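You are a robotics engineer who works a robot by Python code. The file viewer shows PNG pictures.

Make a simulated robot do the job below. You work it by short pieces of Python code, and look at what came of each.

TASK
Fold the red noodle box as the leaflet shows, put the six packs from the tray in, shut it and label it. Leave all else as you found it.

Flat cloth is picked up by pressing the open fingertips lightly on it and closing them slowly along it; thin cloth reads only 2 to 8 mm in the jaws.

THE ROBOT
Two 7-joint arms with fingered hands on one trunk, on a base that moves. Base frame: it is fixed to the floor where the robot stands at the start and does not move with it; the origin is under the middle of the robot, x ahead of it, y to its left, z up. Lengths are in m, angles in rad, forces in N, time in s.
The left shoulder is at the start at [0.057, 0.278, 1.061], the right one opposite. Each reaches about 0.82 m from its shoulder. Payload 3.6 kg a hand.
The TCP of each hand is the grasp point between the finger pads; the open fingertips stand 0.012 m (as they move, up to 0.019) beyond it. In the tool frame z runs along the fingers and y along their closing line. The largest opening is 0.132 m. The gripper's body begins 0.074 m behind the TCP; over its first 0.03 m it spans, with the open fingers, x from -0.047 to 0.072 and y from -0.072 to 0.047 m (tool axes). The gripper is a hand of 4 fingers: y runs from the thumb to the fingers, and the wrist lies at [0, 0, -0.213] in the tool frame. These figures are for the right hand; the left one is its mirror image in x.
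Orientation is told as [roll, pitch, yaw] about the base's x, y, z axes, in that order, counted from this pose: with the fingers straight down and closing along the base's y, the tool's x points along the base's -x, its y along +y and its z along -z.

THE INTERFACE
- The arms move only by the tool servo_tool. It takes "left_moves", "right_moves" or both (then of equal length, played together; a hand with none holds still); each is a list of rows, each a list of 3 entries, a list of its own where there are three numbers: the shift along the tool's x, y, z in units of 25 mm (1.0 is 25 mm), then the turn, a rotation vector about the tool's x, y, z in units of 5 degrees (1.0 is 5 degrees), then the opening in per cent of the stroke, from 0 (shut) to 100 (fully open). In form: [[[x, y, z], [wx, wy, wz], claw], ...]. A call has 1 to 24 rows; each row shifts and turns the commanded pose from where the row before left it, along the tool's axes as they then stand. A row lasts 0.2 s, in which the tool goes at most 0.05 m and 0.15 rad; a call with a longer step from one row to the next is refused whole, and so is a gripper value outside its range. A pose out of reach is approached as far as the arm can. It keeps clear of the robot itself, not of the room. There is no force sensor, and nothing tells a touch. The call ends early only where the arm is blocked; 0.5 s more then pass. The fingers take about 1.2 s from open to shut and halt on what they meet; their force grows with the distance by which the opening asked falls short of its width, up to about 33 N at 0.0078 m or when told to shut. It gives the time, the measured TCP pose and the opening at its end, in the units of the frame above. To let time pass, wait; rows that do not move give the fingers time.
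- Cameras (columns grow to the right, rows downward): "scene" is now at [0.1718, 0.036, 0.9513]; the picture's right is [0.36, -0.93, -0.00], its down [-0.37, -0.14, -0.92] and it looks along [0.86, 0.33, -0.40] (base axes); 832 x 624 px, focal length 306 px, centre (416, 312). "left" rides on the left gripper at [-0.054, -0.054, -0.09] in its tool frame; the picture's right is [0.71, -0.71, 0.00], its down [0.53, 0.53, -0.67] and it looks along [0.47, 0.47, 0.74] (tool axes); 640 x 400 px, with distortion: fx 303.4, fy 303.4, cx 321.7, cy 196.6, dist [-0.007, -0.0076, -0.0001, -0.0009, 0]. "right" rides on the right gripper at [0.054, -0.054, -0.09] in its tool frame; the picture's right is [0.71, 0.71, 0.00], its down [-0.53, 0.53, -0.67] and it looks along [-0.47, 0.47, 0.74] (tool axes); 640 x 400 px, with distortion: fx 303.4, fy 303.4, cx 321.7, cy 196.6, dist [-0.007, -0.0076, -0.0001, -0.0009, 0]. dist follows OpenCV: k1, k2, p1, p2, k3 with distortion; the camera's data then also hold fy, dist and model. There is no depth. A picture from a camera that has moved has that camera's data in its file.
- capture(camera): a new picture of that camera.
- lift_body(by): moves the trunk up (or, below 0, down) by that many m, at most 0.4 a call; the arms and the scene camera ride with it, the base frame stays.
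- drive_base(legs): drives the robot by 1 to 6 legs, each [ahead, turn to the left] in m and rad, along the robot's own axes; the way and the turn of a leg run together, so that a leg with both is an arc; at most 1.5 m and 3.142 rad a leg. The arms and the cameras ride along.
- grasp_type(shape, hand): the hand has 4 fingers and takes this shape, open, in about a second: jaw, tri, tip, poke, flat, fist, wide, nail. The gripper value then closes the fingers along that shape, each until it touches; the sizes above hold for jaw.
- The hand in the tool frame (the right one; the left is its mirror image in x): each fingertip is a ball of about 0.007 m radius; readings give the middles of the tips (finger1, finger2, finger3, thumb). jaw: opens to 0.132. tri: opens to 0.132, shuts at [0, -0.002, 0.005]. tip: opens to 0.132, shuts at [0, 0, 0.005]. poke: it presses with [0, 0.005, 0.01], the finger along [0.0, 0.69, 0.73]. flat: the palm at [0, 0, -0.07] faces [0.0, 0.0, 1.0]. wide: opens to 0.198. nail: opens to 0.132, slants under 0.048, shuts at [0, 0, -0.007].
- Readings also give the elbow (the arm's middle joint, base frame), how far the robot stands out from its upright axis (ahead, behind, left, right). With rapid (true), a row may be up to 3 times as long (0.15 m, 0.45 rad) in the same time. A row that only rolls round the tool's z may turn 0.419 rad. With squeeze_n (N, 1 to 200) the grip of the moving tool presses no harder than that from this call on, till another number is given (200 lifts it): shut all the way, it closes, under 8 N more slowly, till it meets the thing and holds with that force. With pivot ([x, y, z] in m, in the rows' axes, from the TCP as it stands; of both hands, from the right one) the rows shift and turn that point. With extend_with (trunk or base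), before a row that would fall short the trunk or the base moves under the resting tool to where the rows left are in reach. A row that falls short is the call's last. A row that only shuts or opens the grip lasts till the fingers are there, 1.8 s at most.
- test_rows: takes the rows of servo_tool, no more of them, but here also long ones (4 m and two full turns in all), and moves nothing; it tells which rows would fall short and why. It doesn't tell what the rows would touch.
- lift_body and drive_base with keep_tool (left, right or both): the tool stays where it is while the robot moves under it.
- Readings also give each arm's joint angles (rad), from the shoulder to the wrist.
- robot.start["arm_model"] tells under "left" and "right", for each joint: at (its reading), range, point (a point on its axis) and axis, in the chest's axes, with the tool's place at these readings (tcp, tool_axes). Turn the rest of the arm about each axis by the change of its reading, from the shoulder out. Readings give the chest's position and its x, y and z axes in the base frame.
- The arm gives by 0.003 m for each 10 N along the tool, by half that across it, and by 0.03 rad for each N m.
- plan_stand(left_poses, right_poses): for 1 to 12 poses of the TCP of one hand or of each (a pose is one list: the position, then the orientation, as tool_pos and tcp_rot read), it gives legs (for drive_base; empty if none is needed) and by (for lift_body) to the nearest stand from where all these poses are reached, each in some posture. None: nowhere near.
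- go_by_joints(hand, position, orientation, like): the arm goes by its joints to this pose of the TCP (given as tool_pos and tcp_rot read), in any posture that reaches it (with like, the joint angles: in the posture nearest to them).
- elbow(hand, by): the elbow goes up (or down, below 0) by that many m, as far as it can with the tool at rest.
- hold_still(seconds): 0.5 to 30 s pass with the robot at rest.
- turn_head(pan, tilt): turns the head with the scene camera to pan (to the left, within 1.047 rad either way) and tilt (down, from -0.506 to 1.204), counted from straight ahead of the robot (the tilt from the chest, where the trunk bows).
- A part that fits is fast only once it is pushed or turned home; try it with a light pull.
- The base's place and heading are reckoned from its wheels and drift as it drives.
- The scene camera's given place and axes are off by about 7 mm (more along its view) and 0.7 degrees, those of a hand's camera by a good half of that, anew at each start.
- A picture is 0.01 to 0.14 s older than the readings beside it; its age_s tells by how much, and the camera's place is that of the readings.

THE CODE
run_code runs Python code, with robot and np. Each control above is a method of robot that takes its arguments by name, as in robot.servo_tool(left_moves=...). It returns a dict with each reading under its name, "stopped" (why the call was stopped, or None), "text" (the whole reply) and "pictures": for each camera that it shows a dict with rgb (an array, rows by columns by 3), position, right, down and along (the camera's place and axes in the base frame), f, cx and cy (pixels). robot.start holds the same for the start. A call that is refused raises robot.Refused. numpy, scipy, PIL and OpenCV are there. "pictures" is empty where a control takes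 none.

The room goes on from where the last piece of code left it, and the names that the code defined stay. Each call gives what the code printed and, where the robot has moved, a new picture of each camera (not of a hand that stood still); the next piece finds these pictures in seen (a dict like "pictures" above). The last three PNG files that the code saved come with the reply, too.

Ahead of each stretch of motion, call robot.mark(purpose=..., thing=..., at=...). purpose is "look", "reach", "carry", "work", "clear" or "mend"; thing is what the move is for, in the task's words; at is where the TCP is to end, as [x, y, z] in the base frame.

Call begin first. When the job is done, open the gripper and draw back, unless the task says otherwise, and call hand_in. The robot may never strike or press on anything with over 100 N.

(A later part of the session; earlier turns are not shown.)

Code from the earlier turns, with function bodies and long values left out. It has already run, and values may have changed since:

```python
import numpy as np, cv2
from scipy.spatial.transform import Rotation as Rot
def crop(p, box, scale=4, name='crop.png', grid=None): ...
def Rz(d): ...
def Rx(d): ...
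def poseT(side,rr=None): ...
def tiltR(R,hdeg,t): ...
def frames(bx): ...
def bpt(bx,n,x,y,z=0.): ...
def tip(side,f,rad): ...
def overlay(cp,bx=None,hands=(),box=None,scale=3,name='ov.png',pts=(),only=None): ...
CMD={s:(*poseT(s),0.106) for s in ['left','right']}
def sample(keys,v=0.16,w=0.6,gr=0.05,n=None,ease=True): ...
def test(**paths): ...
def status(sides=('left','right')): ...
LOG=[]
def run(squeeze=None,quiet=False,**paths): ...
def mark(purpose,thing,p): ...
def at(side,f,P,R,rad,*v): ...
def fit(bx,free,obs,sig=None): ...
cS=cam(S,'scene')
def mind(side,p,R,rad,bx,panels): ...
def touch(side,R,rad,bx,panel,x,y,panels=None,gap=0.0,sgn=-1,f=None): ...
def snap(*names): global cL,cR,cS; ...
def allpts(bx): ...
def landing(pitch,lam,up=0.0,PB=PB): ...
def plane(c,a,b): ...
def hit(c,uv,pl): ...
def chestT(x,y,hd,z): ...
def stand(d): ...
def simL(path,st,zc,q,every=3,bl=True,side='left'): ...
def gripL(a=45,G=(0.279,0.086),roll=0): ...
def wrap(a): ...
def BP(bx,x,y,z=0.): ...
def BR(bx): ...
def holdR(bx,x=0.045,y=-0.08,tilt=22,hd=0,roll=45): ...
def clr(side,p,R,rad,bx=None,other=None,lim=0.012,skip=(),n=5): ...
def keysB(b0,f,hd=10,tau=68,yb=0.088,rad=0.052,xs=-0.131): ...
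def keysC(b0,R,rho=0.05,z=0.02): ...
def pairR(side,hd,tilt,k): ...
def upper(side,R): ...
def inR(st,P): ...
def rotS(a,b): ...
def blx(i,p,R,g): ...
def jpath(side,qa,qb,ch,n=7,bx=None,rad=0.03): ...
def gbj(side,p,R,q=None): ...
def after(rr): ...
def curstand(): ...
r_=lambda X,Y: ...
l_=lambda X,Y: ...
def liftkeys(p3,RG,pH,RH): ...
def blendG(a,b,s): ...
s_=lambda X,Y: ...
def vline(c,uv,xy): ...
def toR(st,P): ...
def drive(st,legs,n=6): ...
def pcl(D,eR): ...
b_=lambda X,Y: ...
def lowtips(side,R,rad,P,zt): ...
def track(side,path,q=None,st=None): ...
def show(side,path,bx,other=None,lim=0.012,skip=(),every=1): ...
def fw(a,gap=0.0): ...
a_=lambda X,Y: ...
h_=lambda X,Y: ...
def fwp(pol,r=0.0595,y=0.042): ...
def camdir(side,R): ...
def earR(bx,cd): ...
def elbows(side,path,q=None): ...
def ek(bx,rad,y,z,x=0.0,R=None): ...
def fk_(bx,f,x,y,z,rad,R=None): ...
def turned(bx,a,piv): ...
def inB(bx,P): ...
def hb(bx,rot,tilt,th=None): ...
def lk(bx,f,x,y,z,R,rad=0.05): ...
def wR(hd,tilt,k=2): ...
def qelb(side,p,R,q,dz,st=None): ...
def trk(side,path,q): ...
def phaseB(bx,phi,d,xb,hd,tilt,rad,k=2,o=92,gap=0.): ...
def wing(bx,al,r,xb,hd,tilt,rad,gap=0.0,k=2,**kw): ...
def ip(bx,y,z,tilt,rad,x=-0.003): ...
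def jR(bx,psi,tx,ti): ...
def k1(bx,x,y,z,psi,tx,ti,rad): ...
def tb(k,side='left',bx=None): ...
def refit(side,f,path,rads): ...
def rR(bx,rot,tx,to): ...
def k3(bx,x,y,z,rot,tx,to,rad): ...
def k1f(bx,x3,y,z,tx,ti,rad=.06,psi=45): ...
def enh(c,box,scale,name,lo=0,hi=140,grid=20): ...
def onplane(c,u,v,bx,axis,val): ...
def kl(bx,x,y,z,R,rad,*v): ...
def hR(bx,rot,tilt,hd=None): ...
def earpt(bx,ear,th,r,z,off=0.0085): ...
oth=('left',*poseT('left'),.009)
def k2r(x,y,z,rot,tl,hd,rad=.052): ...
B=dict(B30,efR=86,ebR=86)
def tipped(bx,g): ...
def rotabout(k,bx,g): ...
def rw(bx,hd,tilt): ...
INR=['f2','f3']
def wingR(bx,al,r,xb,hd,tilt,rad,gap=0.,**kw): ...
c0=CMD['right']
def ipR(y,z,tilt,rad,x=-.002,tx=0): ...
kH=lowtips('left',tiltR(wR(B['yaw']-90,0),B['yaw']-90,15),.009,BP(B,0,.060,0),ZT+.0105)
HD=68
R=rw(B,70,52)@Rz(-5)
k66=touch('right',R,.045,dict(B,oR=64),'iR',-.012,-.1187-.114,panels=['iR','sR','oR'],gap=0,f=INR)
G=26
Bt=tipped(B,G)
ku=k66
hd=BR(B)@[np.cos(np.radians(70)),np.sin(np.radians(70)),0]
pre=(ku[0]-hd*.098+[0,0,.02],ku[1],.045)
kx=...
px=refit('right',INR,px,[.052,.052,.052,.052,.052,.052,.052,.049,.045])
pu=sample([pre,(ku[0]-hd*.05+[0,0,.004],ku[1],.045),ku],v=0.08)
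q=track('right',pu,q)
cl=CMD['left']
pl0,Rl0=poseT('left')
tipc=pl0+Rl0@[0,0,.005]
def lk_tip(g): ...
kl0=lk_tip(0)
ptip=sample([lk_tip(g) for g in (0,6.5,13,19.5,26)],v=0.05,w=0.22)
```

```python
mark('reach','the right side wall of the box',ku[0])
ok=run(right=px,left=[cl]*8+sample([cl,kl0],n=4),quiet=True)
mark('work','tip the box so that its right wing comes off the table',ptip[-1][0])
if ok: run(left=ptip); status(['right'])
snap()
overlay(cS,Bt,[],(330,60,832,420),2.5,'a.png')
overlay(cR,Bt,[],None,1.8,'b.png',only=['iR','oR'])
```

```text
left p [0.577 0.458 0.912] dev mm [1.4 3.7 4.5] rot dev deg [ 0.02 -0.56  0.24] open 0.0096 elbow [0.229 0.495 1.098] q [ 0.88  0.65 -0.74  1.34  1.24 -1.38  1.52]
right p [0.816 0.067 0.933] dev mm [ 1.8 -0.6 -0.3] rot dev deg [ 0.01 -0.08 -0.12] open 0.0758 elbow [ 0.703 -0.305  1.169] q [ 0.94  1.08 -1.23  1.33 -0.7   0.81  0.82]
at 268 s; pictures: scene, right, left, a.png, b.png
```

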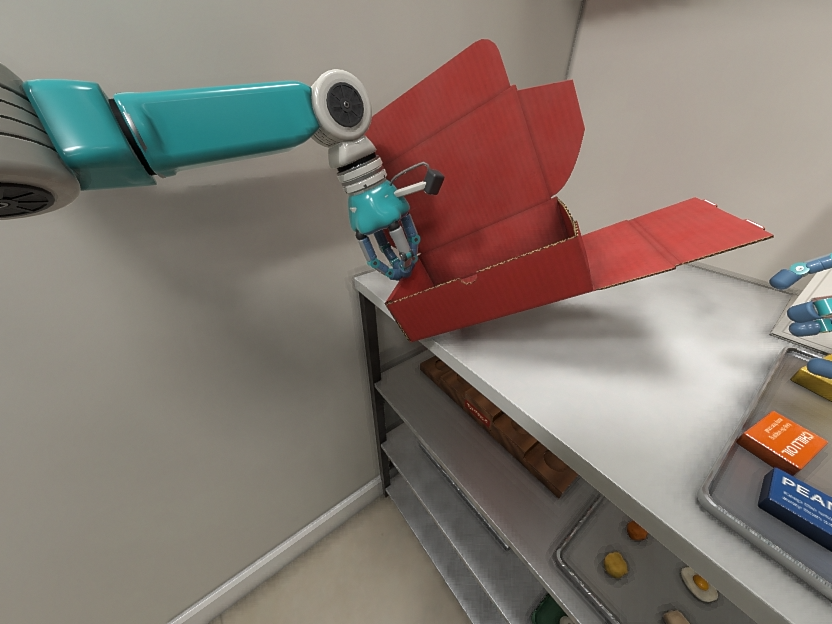

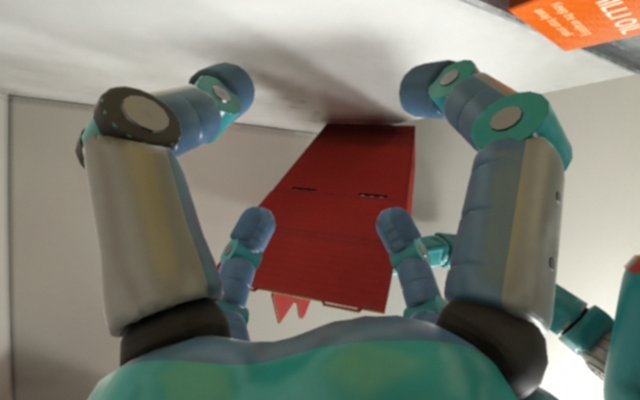

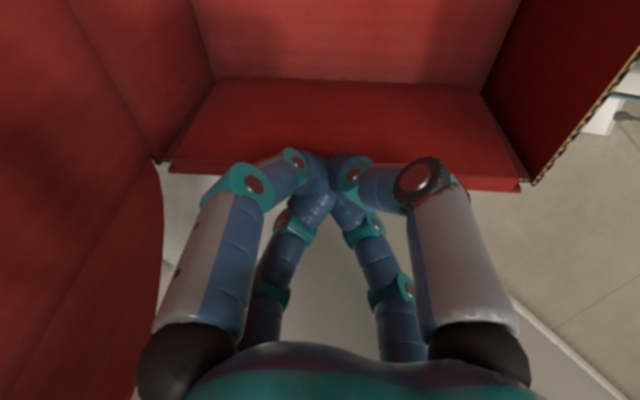

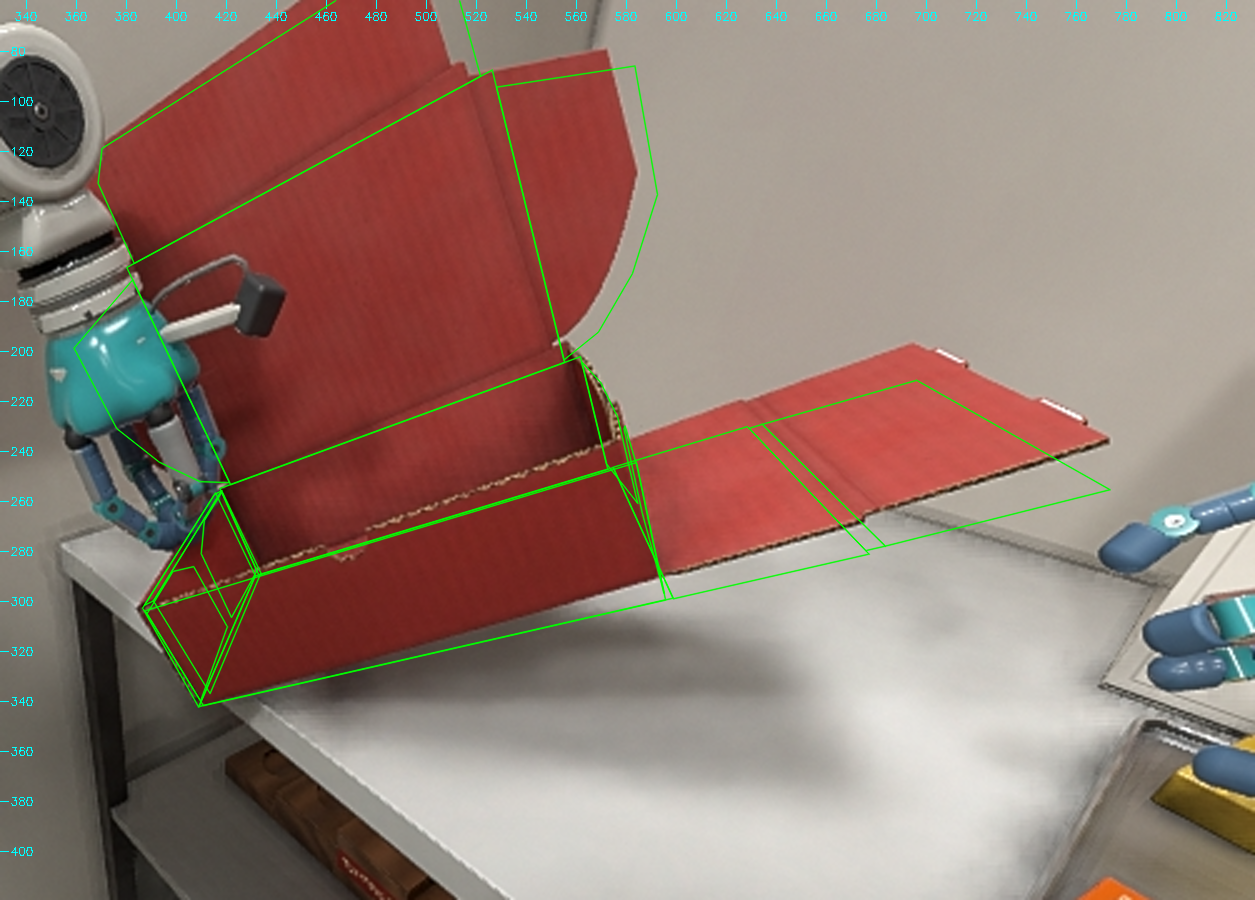

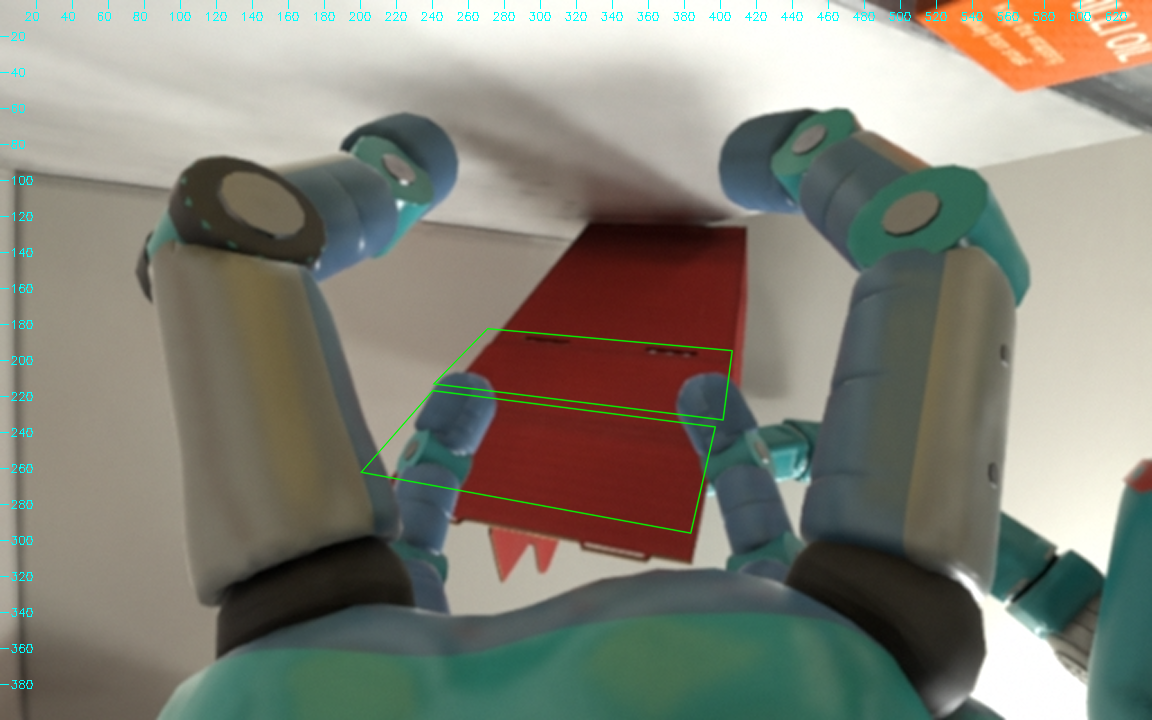

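```python
mark('reach','the right side wall of the box',ku[0])
pdown=sample([CMD['left'],lk_tip(21)],n=3)
run(right=pu+[pu[-1]],left=[CMD['left']]*(len(pu)-2)+pdown)
snap()
b=fit(tipped(B,23),['roll','x','y','dz'],[(cS,{'bFL':(409.5,341.5)})]) if False else tipped(B,23.5)
overlay(cS,b,[('right',*CMD['right'])],(330,60,832,420),2.5,'a.png')
```

```text
right p [0.785 0.16  0.914] dev mm [ 2.6 -0.7  0.5] rot dev deg [-0.02 -0.12 -0.16] open 0.0758 elbow [ 0.709 -0.235  1.154] q [ 1.03  0.87 -1.31  1.26 -0.78  0.68  0.95]
left p [0.58  0.452 0.915] dev mm [0.9 2.3 5.5] rot dev deg [-0.07 -0.54  0.27] open 0.0096 elbow [0.243 0.493 1.105] q [ 0.92  0.63 -0.78  1.34  1.2  -1.42  1.57]
at 271 s; pictures: scene, right, left, a.png
```

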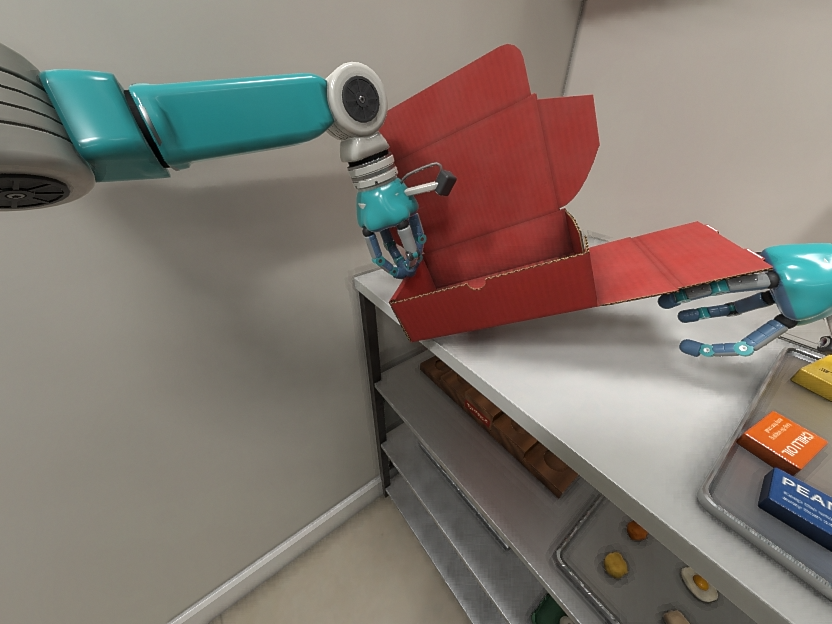

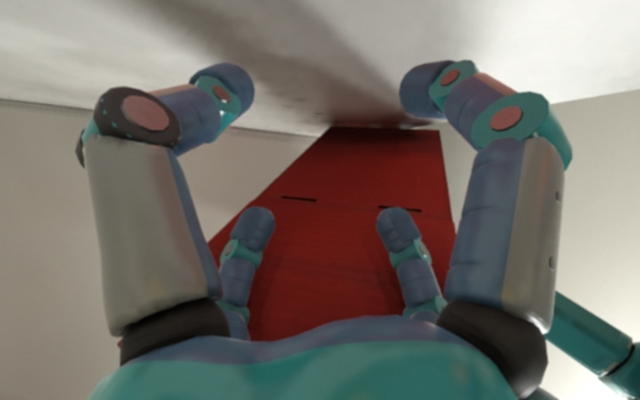

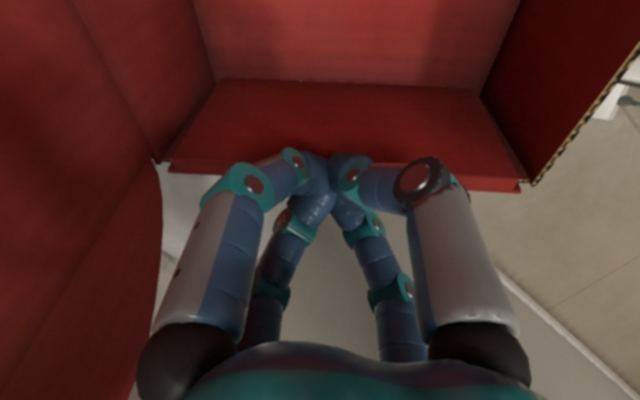

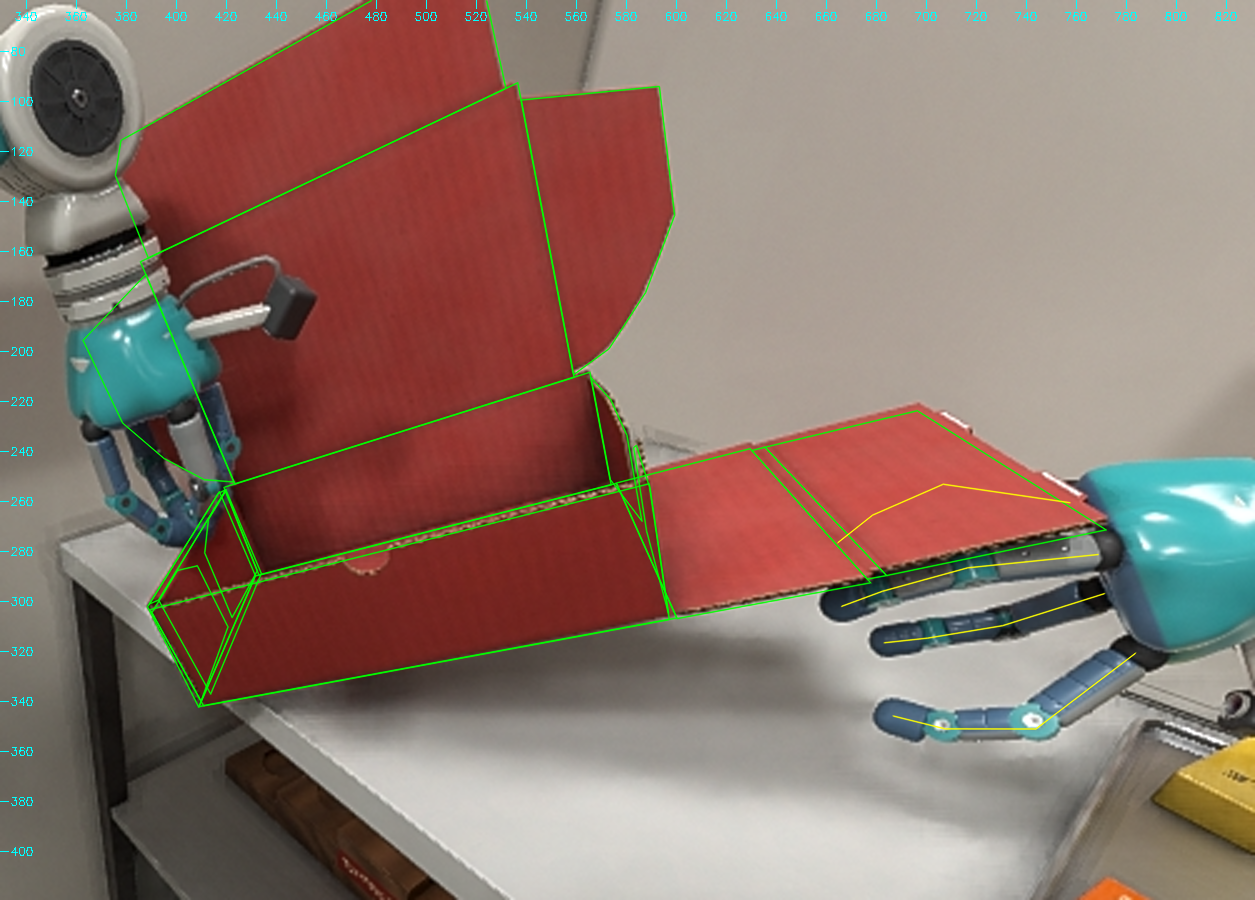

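```python
import inspect
snap('scene','left','right')
status()
print(B)
from PIL import Image
Image.fromarray(cS['rgb']).save('s.png');Image.fromarray(cL['rgb']).save('l.png');Image.fromarray(cR['rgb']).save('r.png')
```

```text
left p [0.58  0.452 0.915] dev mm [0.9 2.3 5.5] rot dev deg [-0.07 -0.54  0.27] open 0.0096 elbow [0.243 0.493 1.105] q [ 0.92  0.63 -0.78  1.34  1.2  -1.42  1.57]
right p [0.785 0.16  0.914] dev mm [ 2.6 -0.7  0.5] rot dev deg [-0.02 -0.12 -0.16] open 0.0758 elbow [ 0.709 -0.235  1.154] q [ 1.03  0.87 -1.31  1.26 -0.78  0.68  0.95]
{'x': 0.6667, 'y': 0.3338, 'yaw': 38.5483, 'back': 86.5, 'lid': 4.5, 'front': 86.5, 'ebL': 90, 'efL': 90, 'oL': 90, 'sL': 82, 'iL': 97, 'ebR': 86, 'efR': 86}
at 271 s; pictures: s.png, l.png, r.png
```

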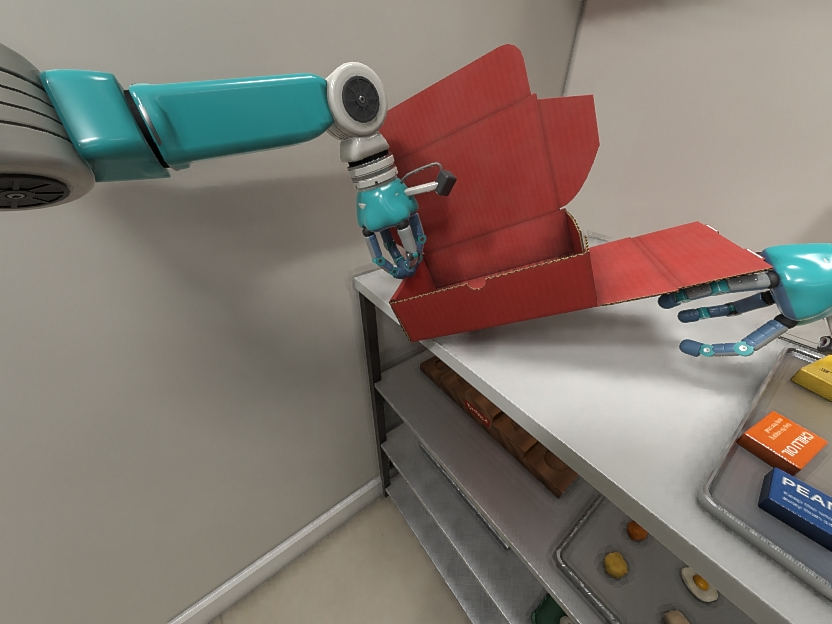

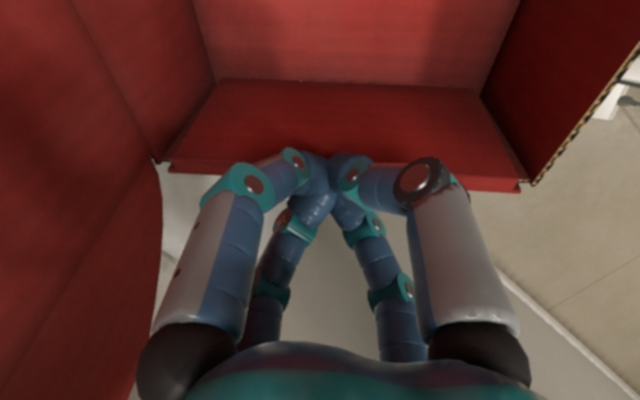

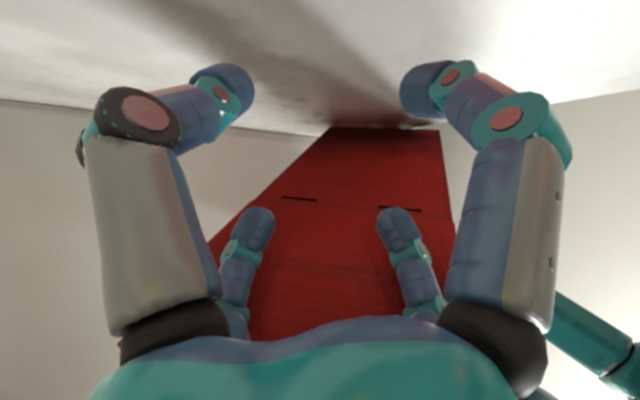

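```python
print('kH tips',tb(kH), 'cur',tb(CMD['left']))
RH=kH[1]
print(np.degrees(Rot.from_matrix(RH@CMD['left'][1].T).as_rotvec()))
kHp=(kH[0]-[0,0,.012],RH,.009)
keys=[CMD['left'],kl(B,0,.135,.094,RH,.009),kl(B,0,.095,.086,RH,.009),kl(B,0,.066,.055,RH,.009),kl(B,0,.063,.036,RH,.009,.08)]
pa=sample(keys,v=.13)
show('left',pa,tipped(B,23.5),lim=.012)
print(len(pa)); 
keys2=keys+[(kH[0],RH,.009,.035),(kHp[0],RH,.009,.03)]
pL=sample(keys2,v=.13); print(len(pL))
for k in pL: print(tb(k)[0],tb(k)[1],tb(k)[2],tb(k)[3])
track('left',pL); print(test(left=pL))
print(clr('left',*kH,B,other=('right',*CMD['right']),lim=.02))
```

```text
kH tips [[0.006, 0.054, 0.013], [0.006, 0.066, 0.009], [-0.006, 0.066, 0.009], [-0.006, 0.054, 0.013]] cur [[0.011, 0.137, 0.066], [0.011, 0.15, 0.063], [-0.002, 0.149, 0.062], [-0.002, 0.137, 0.065]]
[-1.845  3.53  -0.864]
  0 [0.58  0.447 0.927] f3t/sL:5 f3t/iL:5 f3t/oL:6
  5 [0.626 0.385 0.889] tht/base:6
  6 [0.627 0.384 0.882] tht/base:-1
7
13
[0.009, 0.135, 0.083] [0.009, 0.148, 0.079] [-0.003, 0.147, 0.079] [-0.003, 0.135, 0.082]
[0.006, 0.127, 0.096] [0.006, 0.14, 0.092] [-0.007, 0.14, 0.092] [-0.007, 0.127, 0.096]
[0.006, 0.102, 0.091] [0.006, 0.115, 0.088] [-0.007, 0.115, 0.088] [-0.007, 0.102, 0.091]
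[0.006, 0.079, 0.082] [0.006, 0.091, 0.078] [-0.006, 0.091, 0.078] [-0.006, 0.079, 0.082]
[0.006, 0.062, 0.061] [0.006, 0.074, 0.058] [-0.006, 0.074, 0.058] [-0.006, 0.062, 0.061]
[0.006, 0.058, 0.044] [0.006, 0.07, 0.041] [-0.006, 0.07, 0.041] [-0.006, 0.058, 0.044]
[0.006, 0.056, 0.033] [0.006, 0.069, 0.03] [-0.006, 0.069, 0.03] [-0.006, 0.056, 0.033]
[0.006, 0.055, 0.026] [0.006, 0.067, 0.023] [-0.006, 0.067, 0.023] [-0.006, 0.055, 0.026]
[0.006, 0.054, 0.02] [0.006, 0.067, 0.017] [-0.006, 0.067, 0.017] [-0.006, 0.054, 0.02]
[0.006, 0.054, 0.015] [0.006, 0.066, 0.011] [-0.006, 0.066, 0.011] [-0.006, 0.054, 0.015]
[0.006, 0.054, 0.009] [0.006, 0.066, 0.005] [-0.006, 0.066, 0.005] [-0.006, 0.054, 0.009]
[0.006, 0.054, 0.004] [0.006, 0.066, 0.0] [-0.006, 0.066, 0.0] [-0.006, 0.054, 0.004]
[0.006, 0.054, 0.001] [0.006, 0.066, -0.002] [-0.006, 0.066, -0.002] [-0.006, 0.054, 0.001]
left rows 13 elbow y 0.429..0.492 z min 1.09 margin 0.48 (joint 6 row 1) err 0.0001 q end [ 0.99  0.35 -0.88  0.99  1.15 -1.32  1.52] max dq 0.07
every row is in reach
left fingertips at the last pose, as now bent (base frame): [[0.704, 0.231, 0.843], [0.699, 0.236, 0.842], [0.691, 0.235, 0.839], [0.695, 0.225, 0.843]]
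f3t/base:-0 f2p/iL:0 f3p/sL:0 f2t/table:1 f2p/ebL:4
at 271 s; pictures: scene
```

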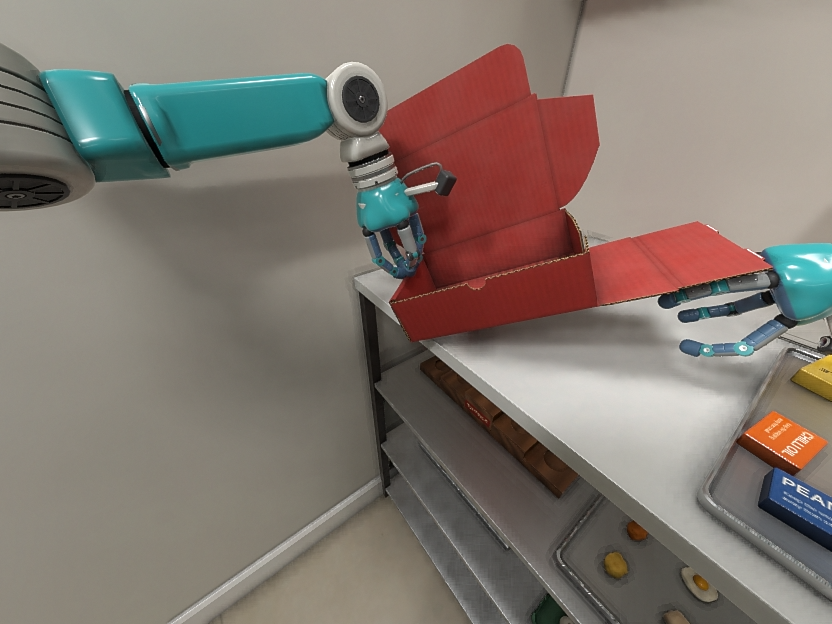

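```python
mark('reach','noodle box floor (to hold it down)',kH[0])
pa=sample(keys[:4]+[kl(B,0,.064,.046,RH,.009)],v=.13)
run(left=pa)
snap()
overlay(cS,tipped(B,23.5),hands=[('left',*CMD['left']),('right',*CMD['right'])],box=(330,150,832,400),scale=2.5,name='ov.png')
```

```text
left p [0.628 0.387 0.891] dev mm [ 1.8  1.9 -0.4] rot dev deg [-0.04  0.06  0.09] open 0.0087 elbow [0.302 0.445 1.108] q [ 1.03  0.42 -0.86  1.11  1.19 -1.41  1.59]
at 273 s; pictures: scene, left, ov.png
```

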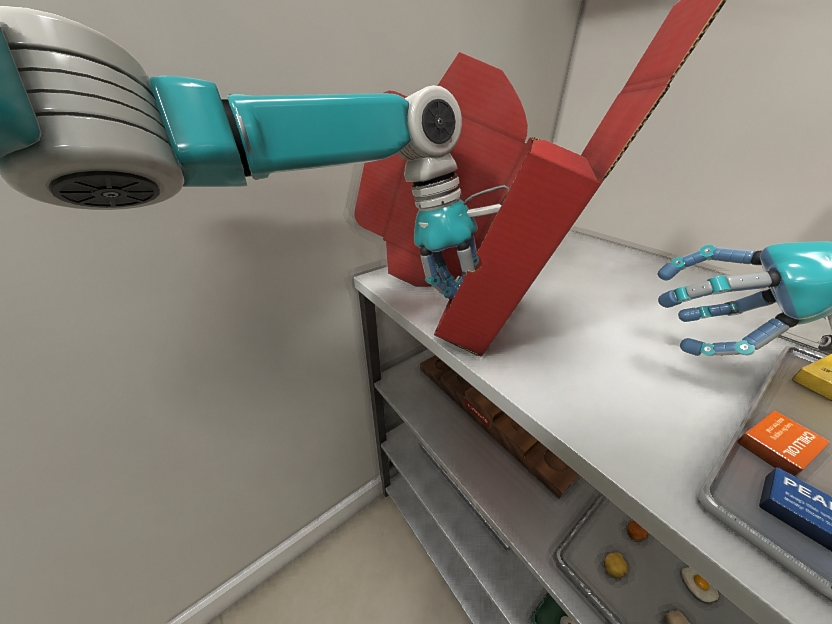

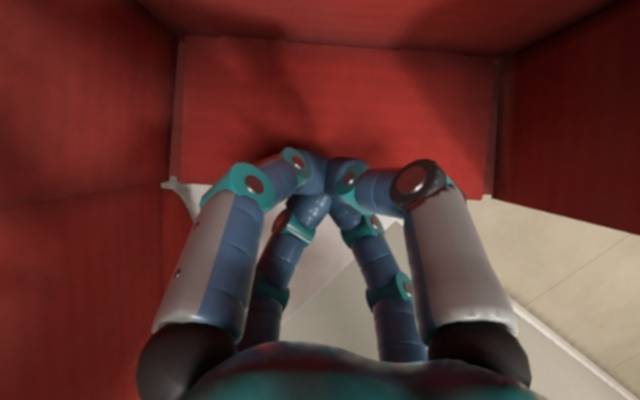

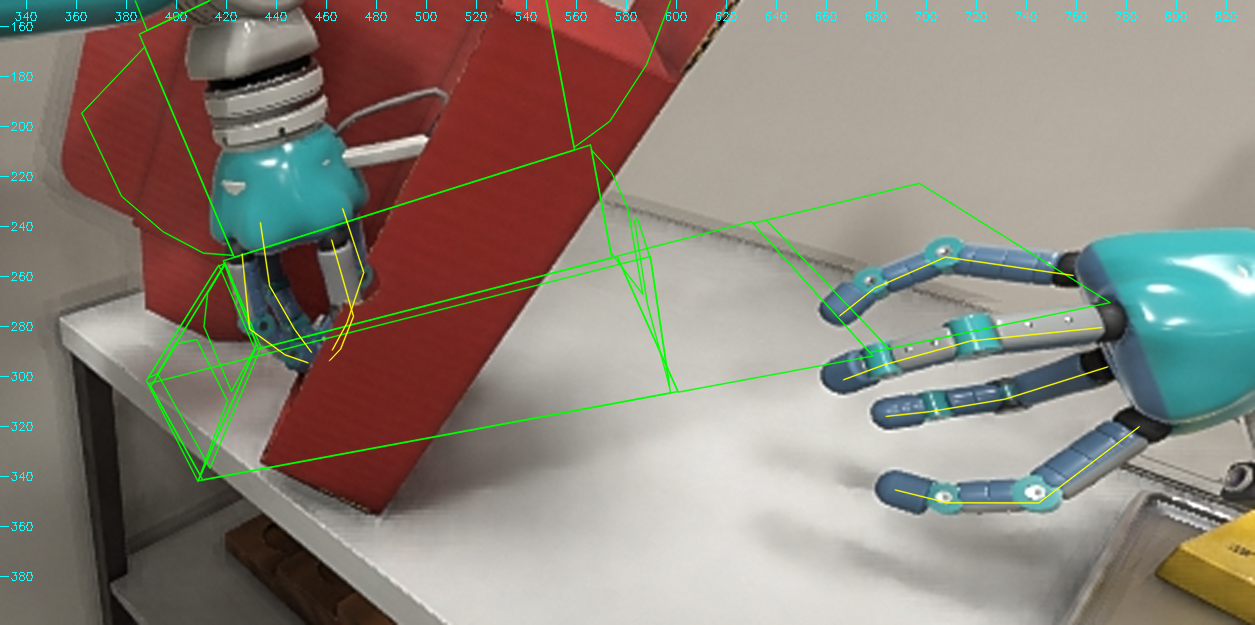

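```python
crop(cS,(340,20,640,370),3.5,'a.png',20)
crop(cL,(0,0,640,400),2,'b.png',40)
Image.fromarray(cR['rgb']).save('r.png')
print(LOG[-1]['text'][:1500])
```

```text
clock: 273.0
left_tool_pos: [0.6982, 0.2373, 0.8914]
left_tcp_rot: [-0.188, -0.183, -0.318]
left_opening: 0.0087
left_shape: wide
left_fingertips: [[-0.0066, -0.0001, 0.0025], [-0.0003, 0.0043, 0.0022], [0.0064, 0.0004, 0.0031], [0.0007, -0.0053, 0.0018]]
left_joint angles: [1.028, 0.419, -0.86, 1.112, 1.192, -1.41, 1.592]
left_elbow: [0.3935, 0.3667, 1.1076]
right_tool_pos: [0.8016, -0.02, 0.9135]
right_tcp_rot: [0.687, -0.65, 0.731]
right_opening: 0.0761
right_shape: wide
right_fingertips: [[0.0439, 0.0001, 0.0051], [-0.0002, 0.0458, 0.0051], [-0.0451, 0.001, 0.0051], [-0.0002, -0.045, 0.0049]]
right_joint angles: [1.035, 0.871, -1.312, 1.262, -0.785, 0.677, 0.951]
right_elbow: [0.6401, -0.3908, 1.1498]
left joints allow a turn about the tool's z of: [4.538, -1.92]
trunk travel left (down, up): [-0.509, 0.167]
robot x, y, heading: [0.214, -0.0585, 0.354]
stands out: [0.612, 0.261, 0.415, 0.525]
chest position: [0.2183, -0.0551, 1.2314]
chest axes: [[0.937, 0.3493, -0.0098], [-0.3493, 0.937, 0.0], [0.0092, 0.0034, 1.0]]
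head pan, tilt: [0.349, 0.599]
at 273 s; pictures: a.png, b.png, r.png
```

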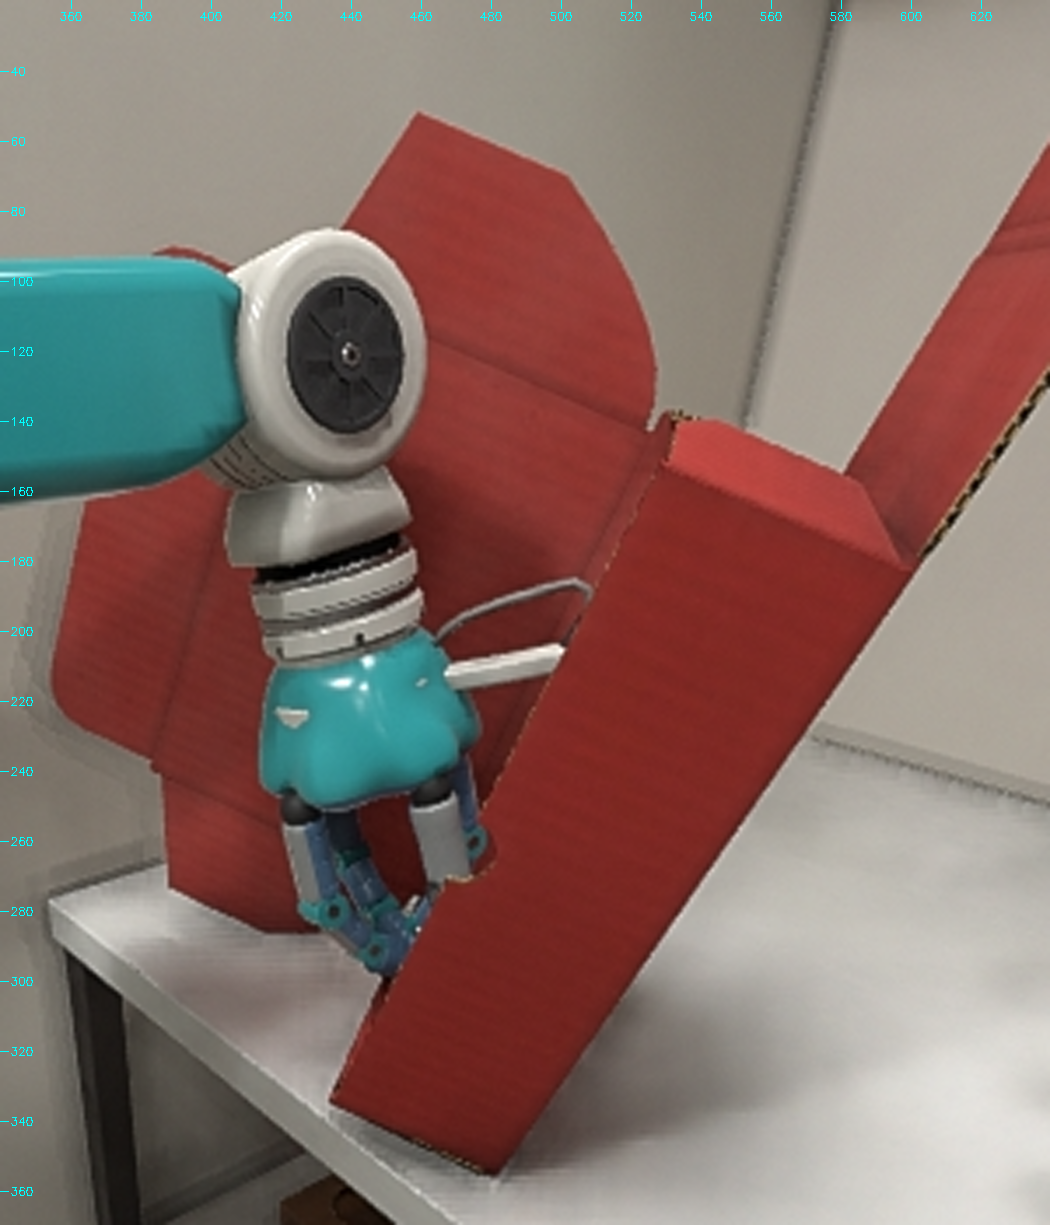

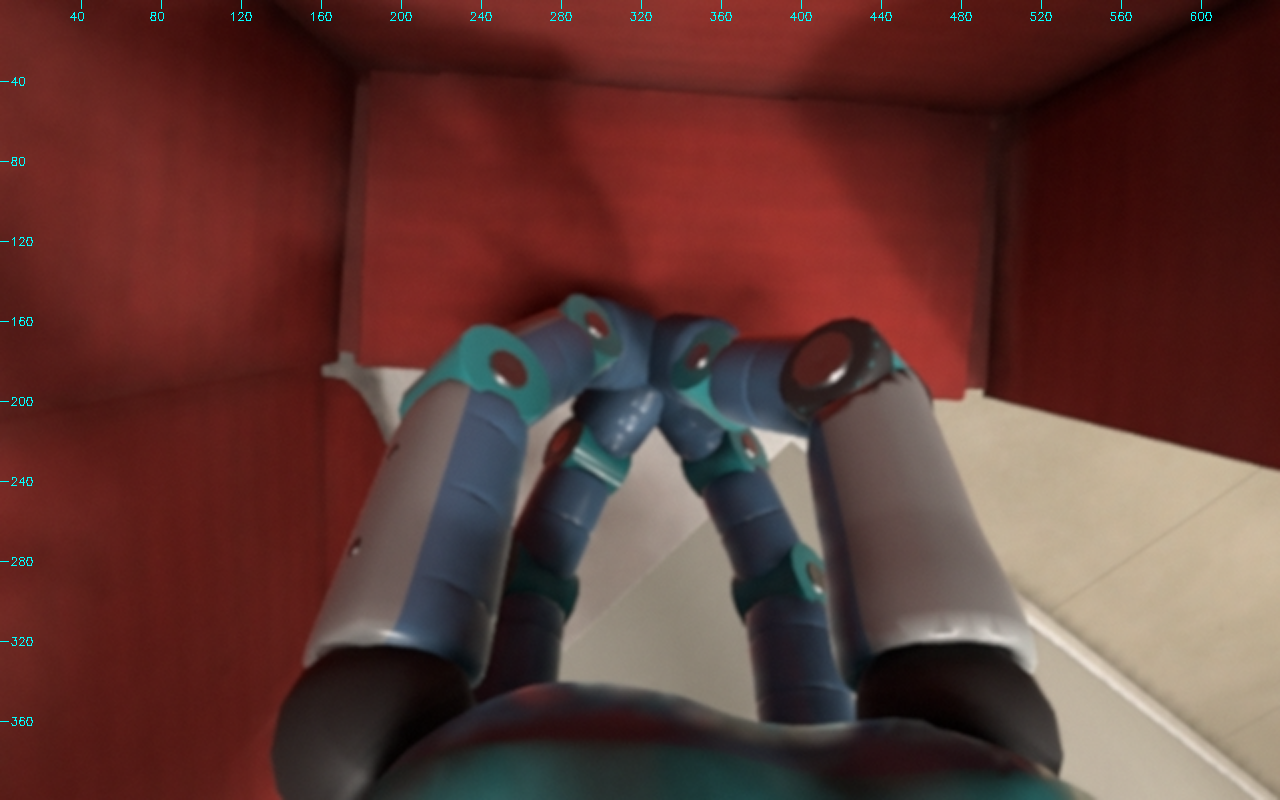

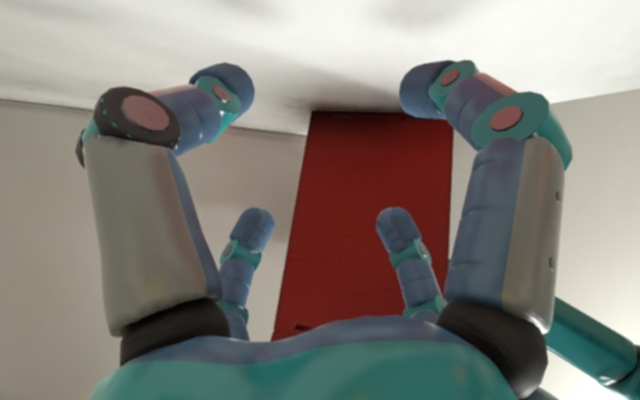

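```python
b0=tipped(dict(B,x=B['x']+.05,y=B['y']-.06),68)
obs=[(cS,{'bFL':(481,356),'fTL':(433.5,334),'bFR':(600,182),'fTR':(529,152),'V':(524,143),'nL':(466,272),'nR':(478,251),'DLf':(387.5,273),'Df':(465,54)}),
     (cL,{('base',.0745,.111):(180,36),('base',-.0745,.111):(497,56),'bTL':(173,176),'fTL':(492,195)}),
     (cR,{('base',-.0765,.12):(311,112)})]
obs=[(cS,{k:v for k,v in obs[0][1].items() if k not in('Df','DLf')})]+obs[1:]
Bt=fit(b0,['x','y','dz','yaw','roll','pitch'],obs)
print('edge',BP(Bt,-.0765,.12,0),BP(Bt,.0765,.12,0),'dust',bpt(Bt,'dL',.2095,.1645),bpt(Bt,'dL',.287,.1645))
print(clr('left',*poseT('left'),.009,Bt,lim=.04))
print(tb((*poseT('left'),.009),bx=Bt))
overlay(cS,Bt,hands=[('left',*CMD['left'])],box=(330,0,832,400),scale=2.5,name='ov.png')
overlay(cL,Bt,scale=2,name='ov2.png')
overlay(cR,Bt,scale=2,name='ov3.png')
```

```text
{'x': 0.6793, 'y': 0.3124, 'yaw': 35.7577, 'back': 86.5, 'lid': 4.5, 'front': 86.5, 'ebL': 90, 'efL': 90, 'oL': 90, 'sL': 82, 'iL': 97, 'ebR': 86, 'efR': 86, 'dz': 0.1092, 'roll': -70.7429, 'pitch': 0.87} res [ -0.1  -0.1   1.2   0.2  -0.    0.4  -0.4  -0.4   0.9   1.8   1.8  -2.2  -1.6   2.1  -0.2  -0.3   0.4  -1.4   0.3   4.6  -5.6   0.8 140.2   0.2]
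edge [0.593 0.299 0.838] [0.717 0.388 0.836] dust [0.638 0.504 0.838] [0.594 0.563 0.863]
f2t/sL:10 f2t/iL:10 f2t/oL:16 f2t/ebL:16 f3t/efL:17
[[0.008, 0.083, -0.062], [0.008, 0.096, -0.065], [-0.005, 0.095, -0.065], [-0.004, 0.083, -0.062]]
at 273 s; pictures: ov.png, ov2.png, ov3.png
```

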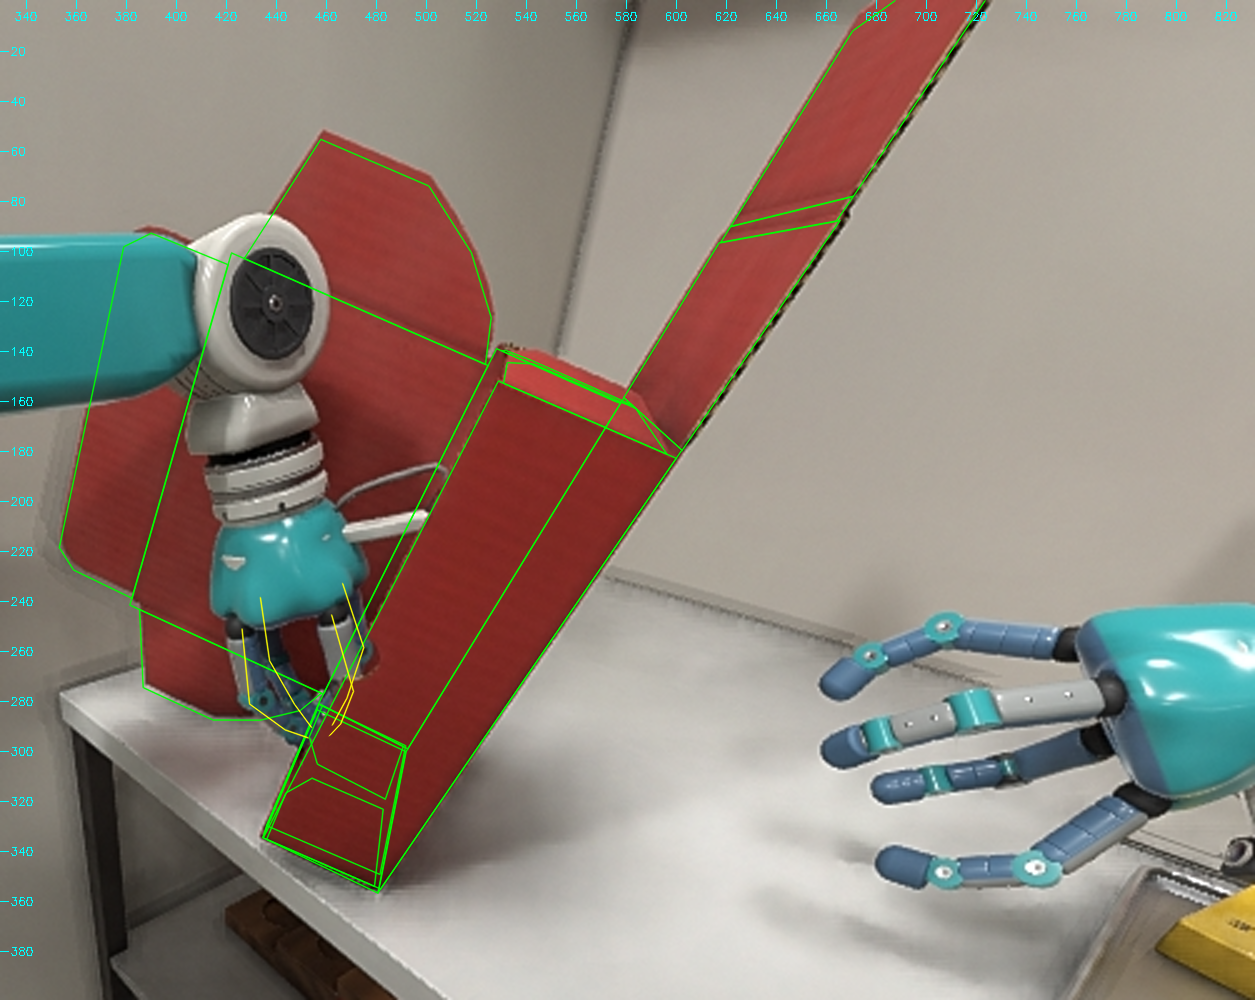

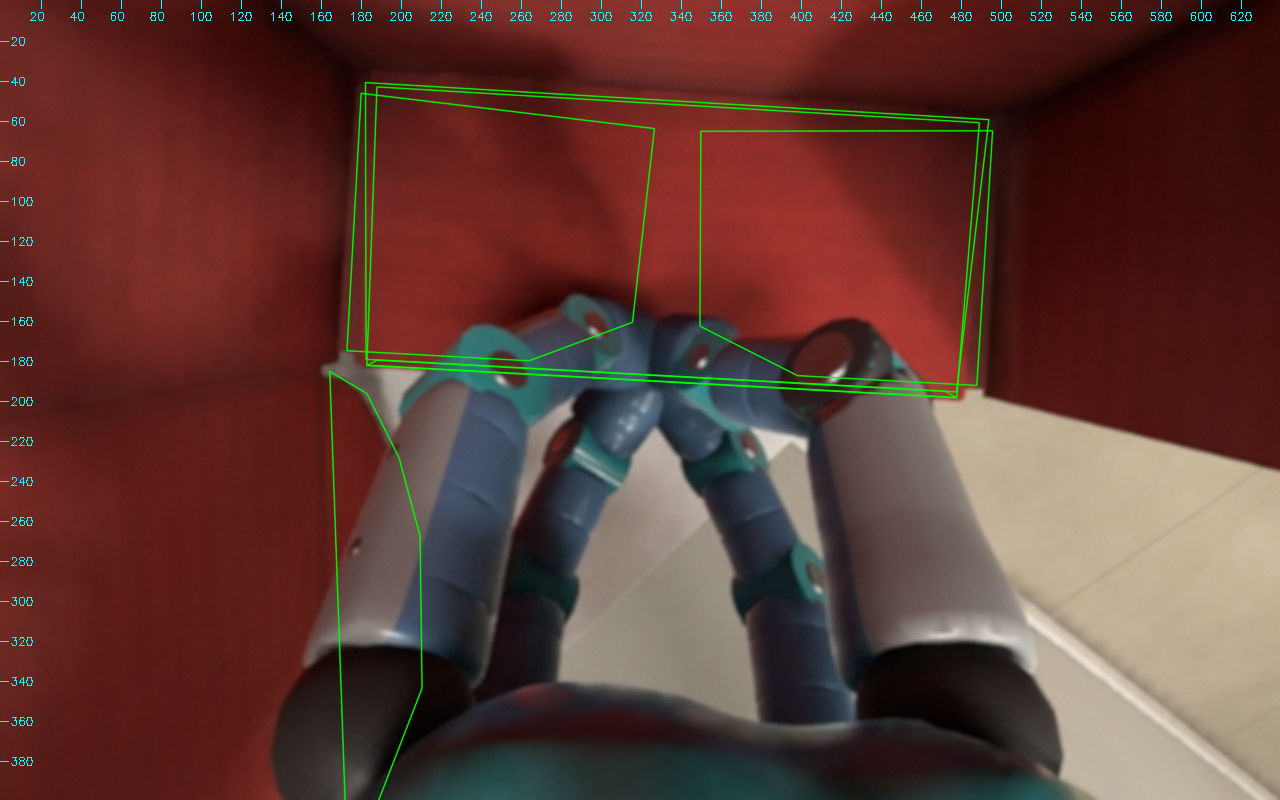

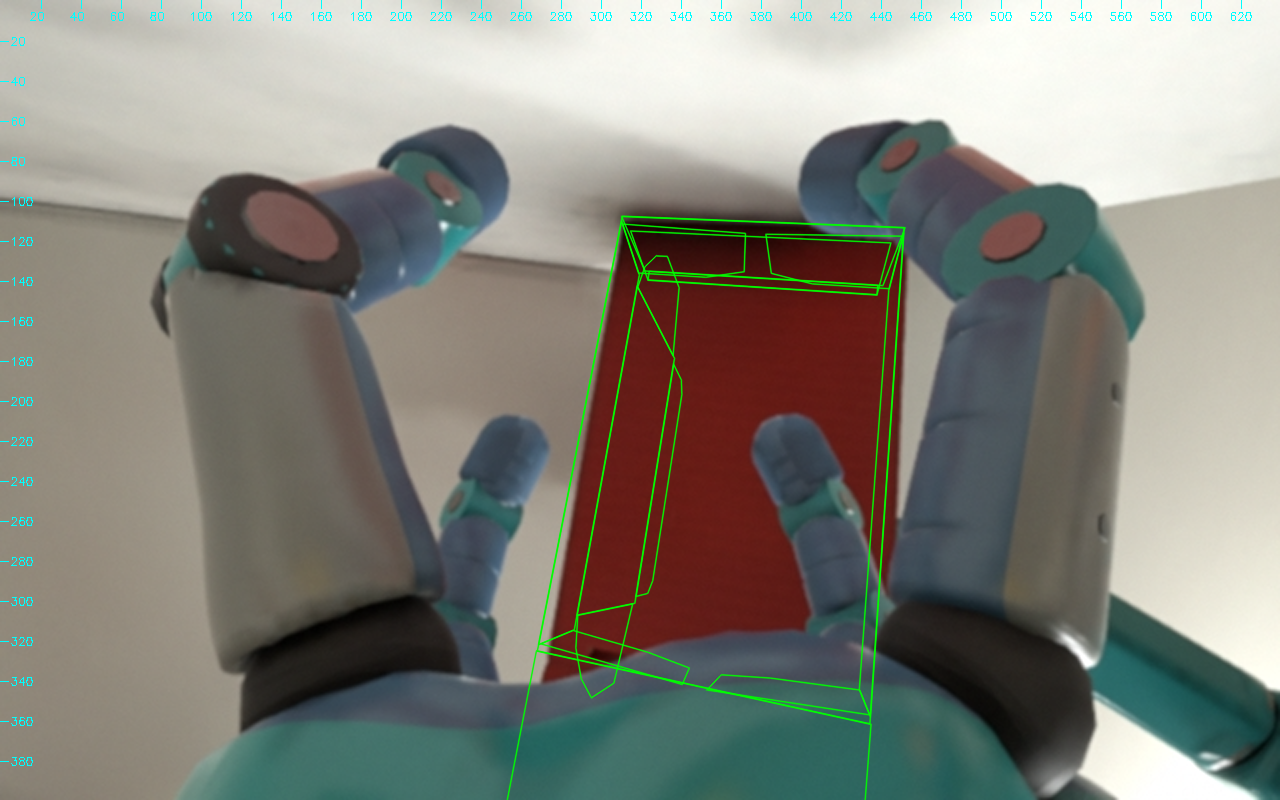

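```python
ec=BP(Bt,0,.12,0); yw=Bt['yaw']
B1=dict(B,yaw=yw,x=ec[0]+.12*np.sin(np.radians(yw)),y=ec[1]-.12*np.cos(np.radians(yw)))
print(B1, 'left tips',tb(CMD['left'],bx=B1),'right tips',tb(CMD['right'],'right',B1))
for g in (45,40,36,34,32,30): print(g,clr('right',*CMD['right'],tipped(B1,g),lim=.03,n=2))
def rngG(k,bx):
    ok=[g for g in np.arange(20,76,1.) if mind('left',*k,tipped(bx,g),['base','iL','sL','oL'])>0]
    return (min(ok),max(ok)) if ok else None
for lean in (15,25):
    R=tiltR(wR(yw-90,0),yw-90,lean)
    for y,z in [(.16,.045),(.15,.04),(.14,.035),(.13,.035),(.12,.035),(.11,.035),(.10,.035),(.09,.035),(.08,.04),(.07,.045)]:
        k=kl(B1,0,y,z,R,.009); r_=rngG(k,B1); print(lean,y,z,r_, clr('left',*k,tipped(B1,r_[1]),n=1) if r_ else '', '|', clr('left',*k,tipped(B1,r_[0]),n=1) if r_ else '')
```

```text
{'x': np.float64(0.7249000725404191), 'y': np.float64(0.24613187340329012), 'yaw': 35.7577, 'back': 86.5, 'lid': 4.5, 'front': 86.5, 'ebL': 90, 'efL': 90, 'oL': 90, 'sL': 82, 'iL': 97, 'ebR': 86, 'efR': 86} left tips [[0.008, 0.163, 0.048], [0.007, 0.176, 0.044], [-0.006, 0.175, 0.044], [-0.005, 0.163, 0.048]] right tips [[-0.036, -0.111, 0.042], [-0.03, -0.072, 0.092], [0.032, -0.088, 0.097], [0.026, -0.127, 0.047]]
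45 cam/packs:19
40 cam/packs:19
36 f2p/oR:15 f2p/base:17
34 f2p/oR:6 f2m/base:9
32 f2p/oR:-3 wrist/iR:-1
30 wrist/iR:-14 f2p/oR:-10
15 0.16 0.045 (np.float64(63.0), np.float64(75.0)) cam/base:11 | f2t/iL:0
15 0.15 0.04 (np.float64(63.0), np.float64(74.0)) cam/base:3 | f2t/iL:0
15 0.14 0.035 (np.float64(64.0), np.float64(71.0)) cam/base:1 | f2t/iL:1
15 0.13 0.035 (np.float64(55.0), np.float64(67.0)) cam/base:2 | f2t/iL:0
15 0.12 0.035 (np.float64(47.0), np.float64(64.0)) f1t/base:1 | f2t/iL:0
15 0.11 0.035 (np.float64(39.0), np.float64(51.0)) tht/base:1 | f3p/iL:1
15 0.1 0.035 (np.float64(32.0), np.float64(41.0)) tht/base:1 | f3p/iL:1
15 0.09 0.035 (np.float64(23.0), np.float64(34.0)) tht/base:0 | f3p/iL:0
15 0.08 0.04 (np.float64(20.0), np.float64(33.0)) tht/base:0 | f3p/iL:8
15 0.07 0.045 (np.float64(20.0), np.float64(31.0)) tht/base:1 | 
25 0.16 0.045 (np.float64(64.0), np.float64(75.0)) f2t/iL:11 | f2t/iL:0
25 0.15 0.04 (np.float64(64.0), np.float64(75.0)) f2t/iL:9 | f2t/iL:0
25 0.14 0.035 (np.float64(65.0), np.float64(75.0)) f2t/iL:7 | f3t/iL:1
25 0.13 0.035 (np.float64(59.0), np.float64(75.0)) cam/base:3 | f2t/iL:0
25 0.12 0.035 (np.float64(52.0), np.float64(66.0)) tht/base:0 | f2t/iL:1
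25 0.11 0.035 (np.float64(46.0), np.float64(53.0)) tht/base:0 | f3p/iL:1
25 0.1 0.035 (np.float64(39.0), np.float64(43.0)) tht/base:0 | f3p/iL:1
25 0.09 0.035 (np.float64(31.0), np.float64(35.0)) tht/base:1 | f3p/iL:1
25 0.08 0.04 (np.float64(20.0), np.float64(33.0)) tht/base:1 | f3p/iL:1
25 0.07 0.045 (np.float64(20.0), np.float64(32.0)) tht/base:1 |
at 273 s; pictures: none, as the robot has not moved
```

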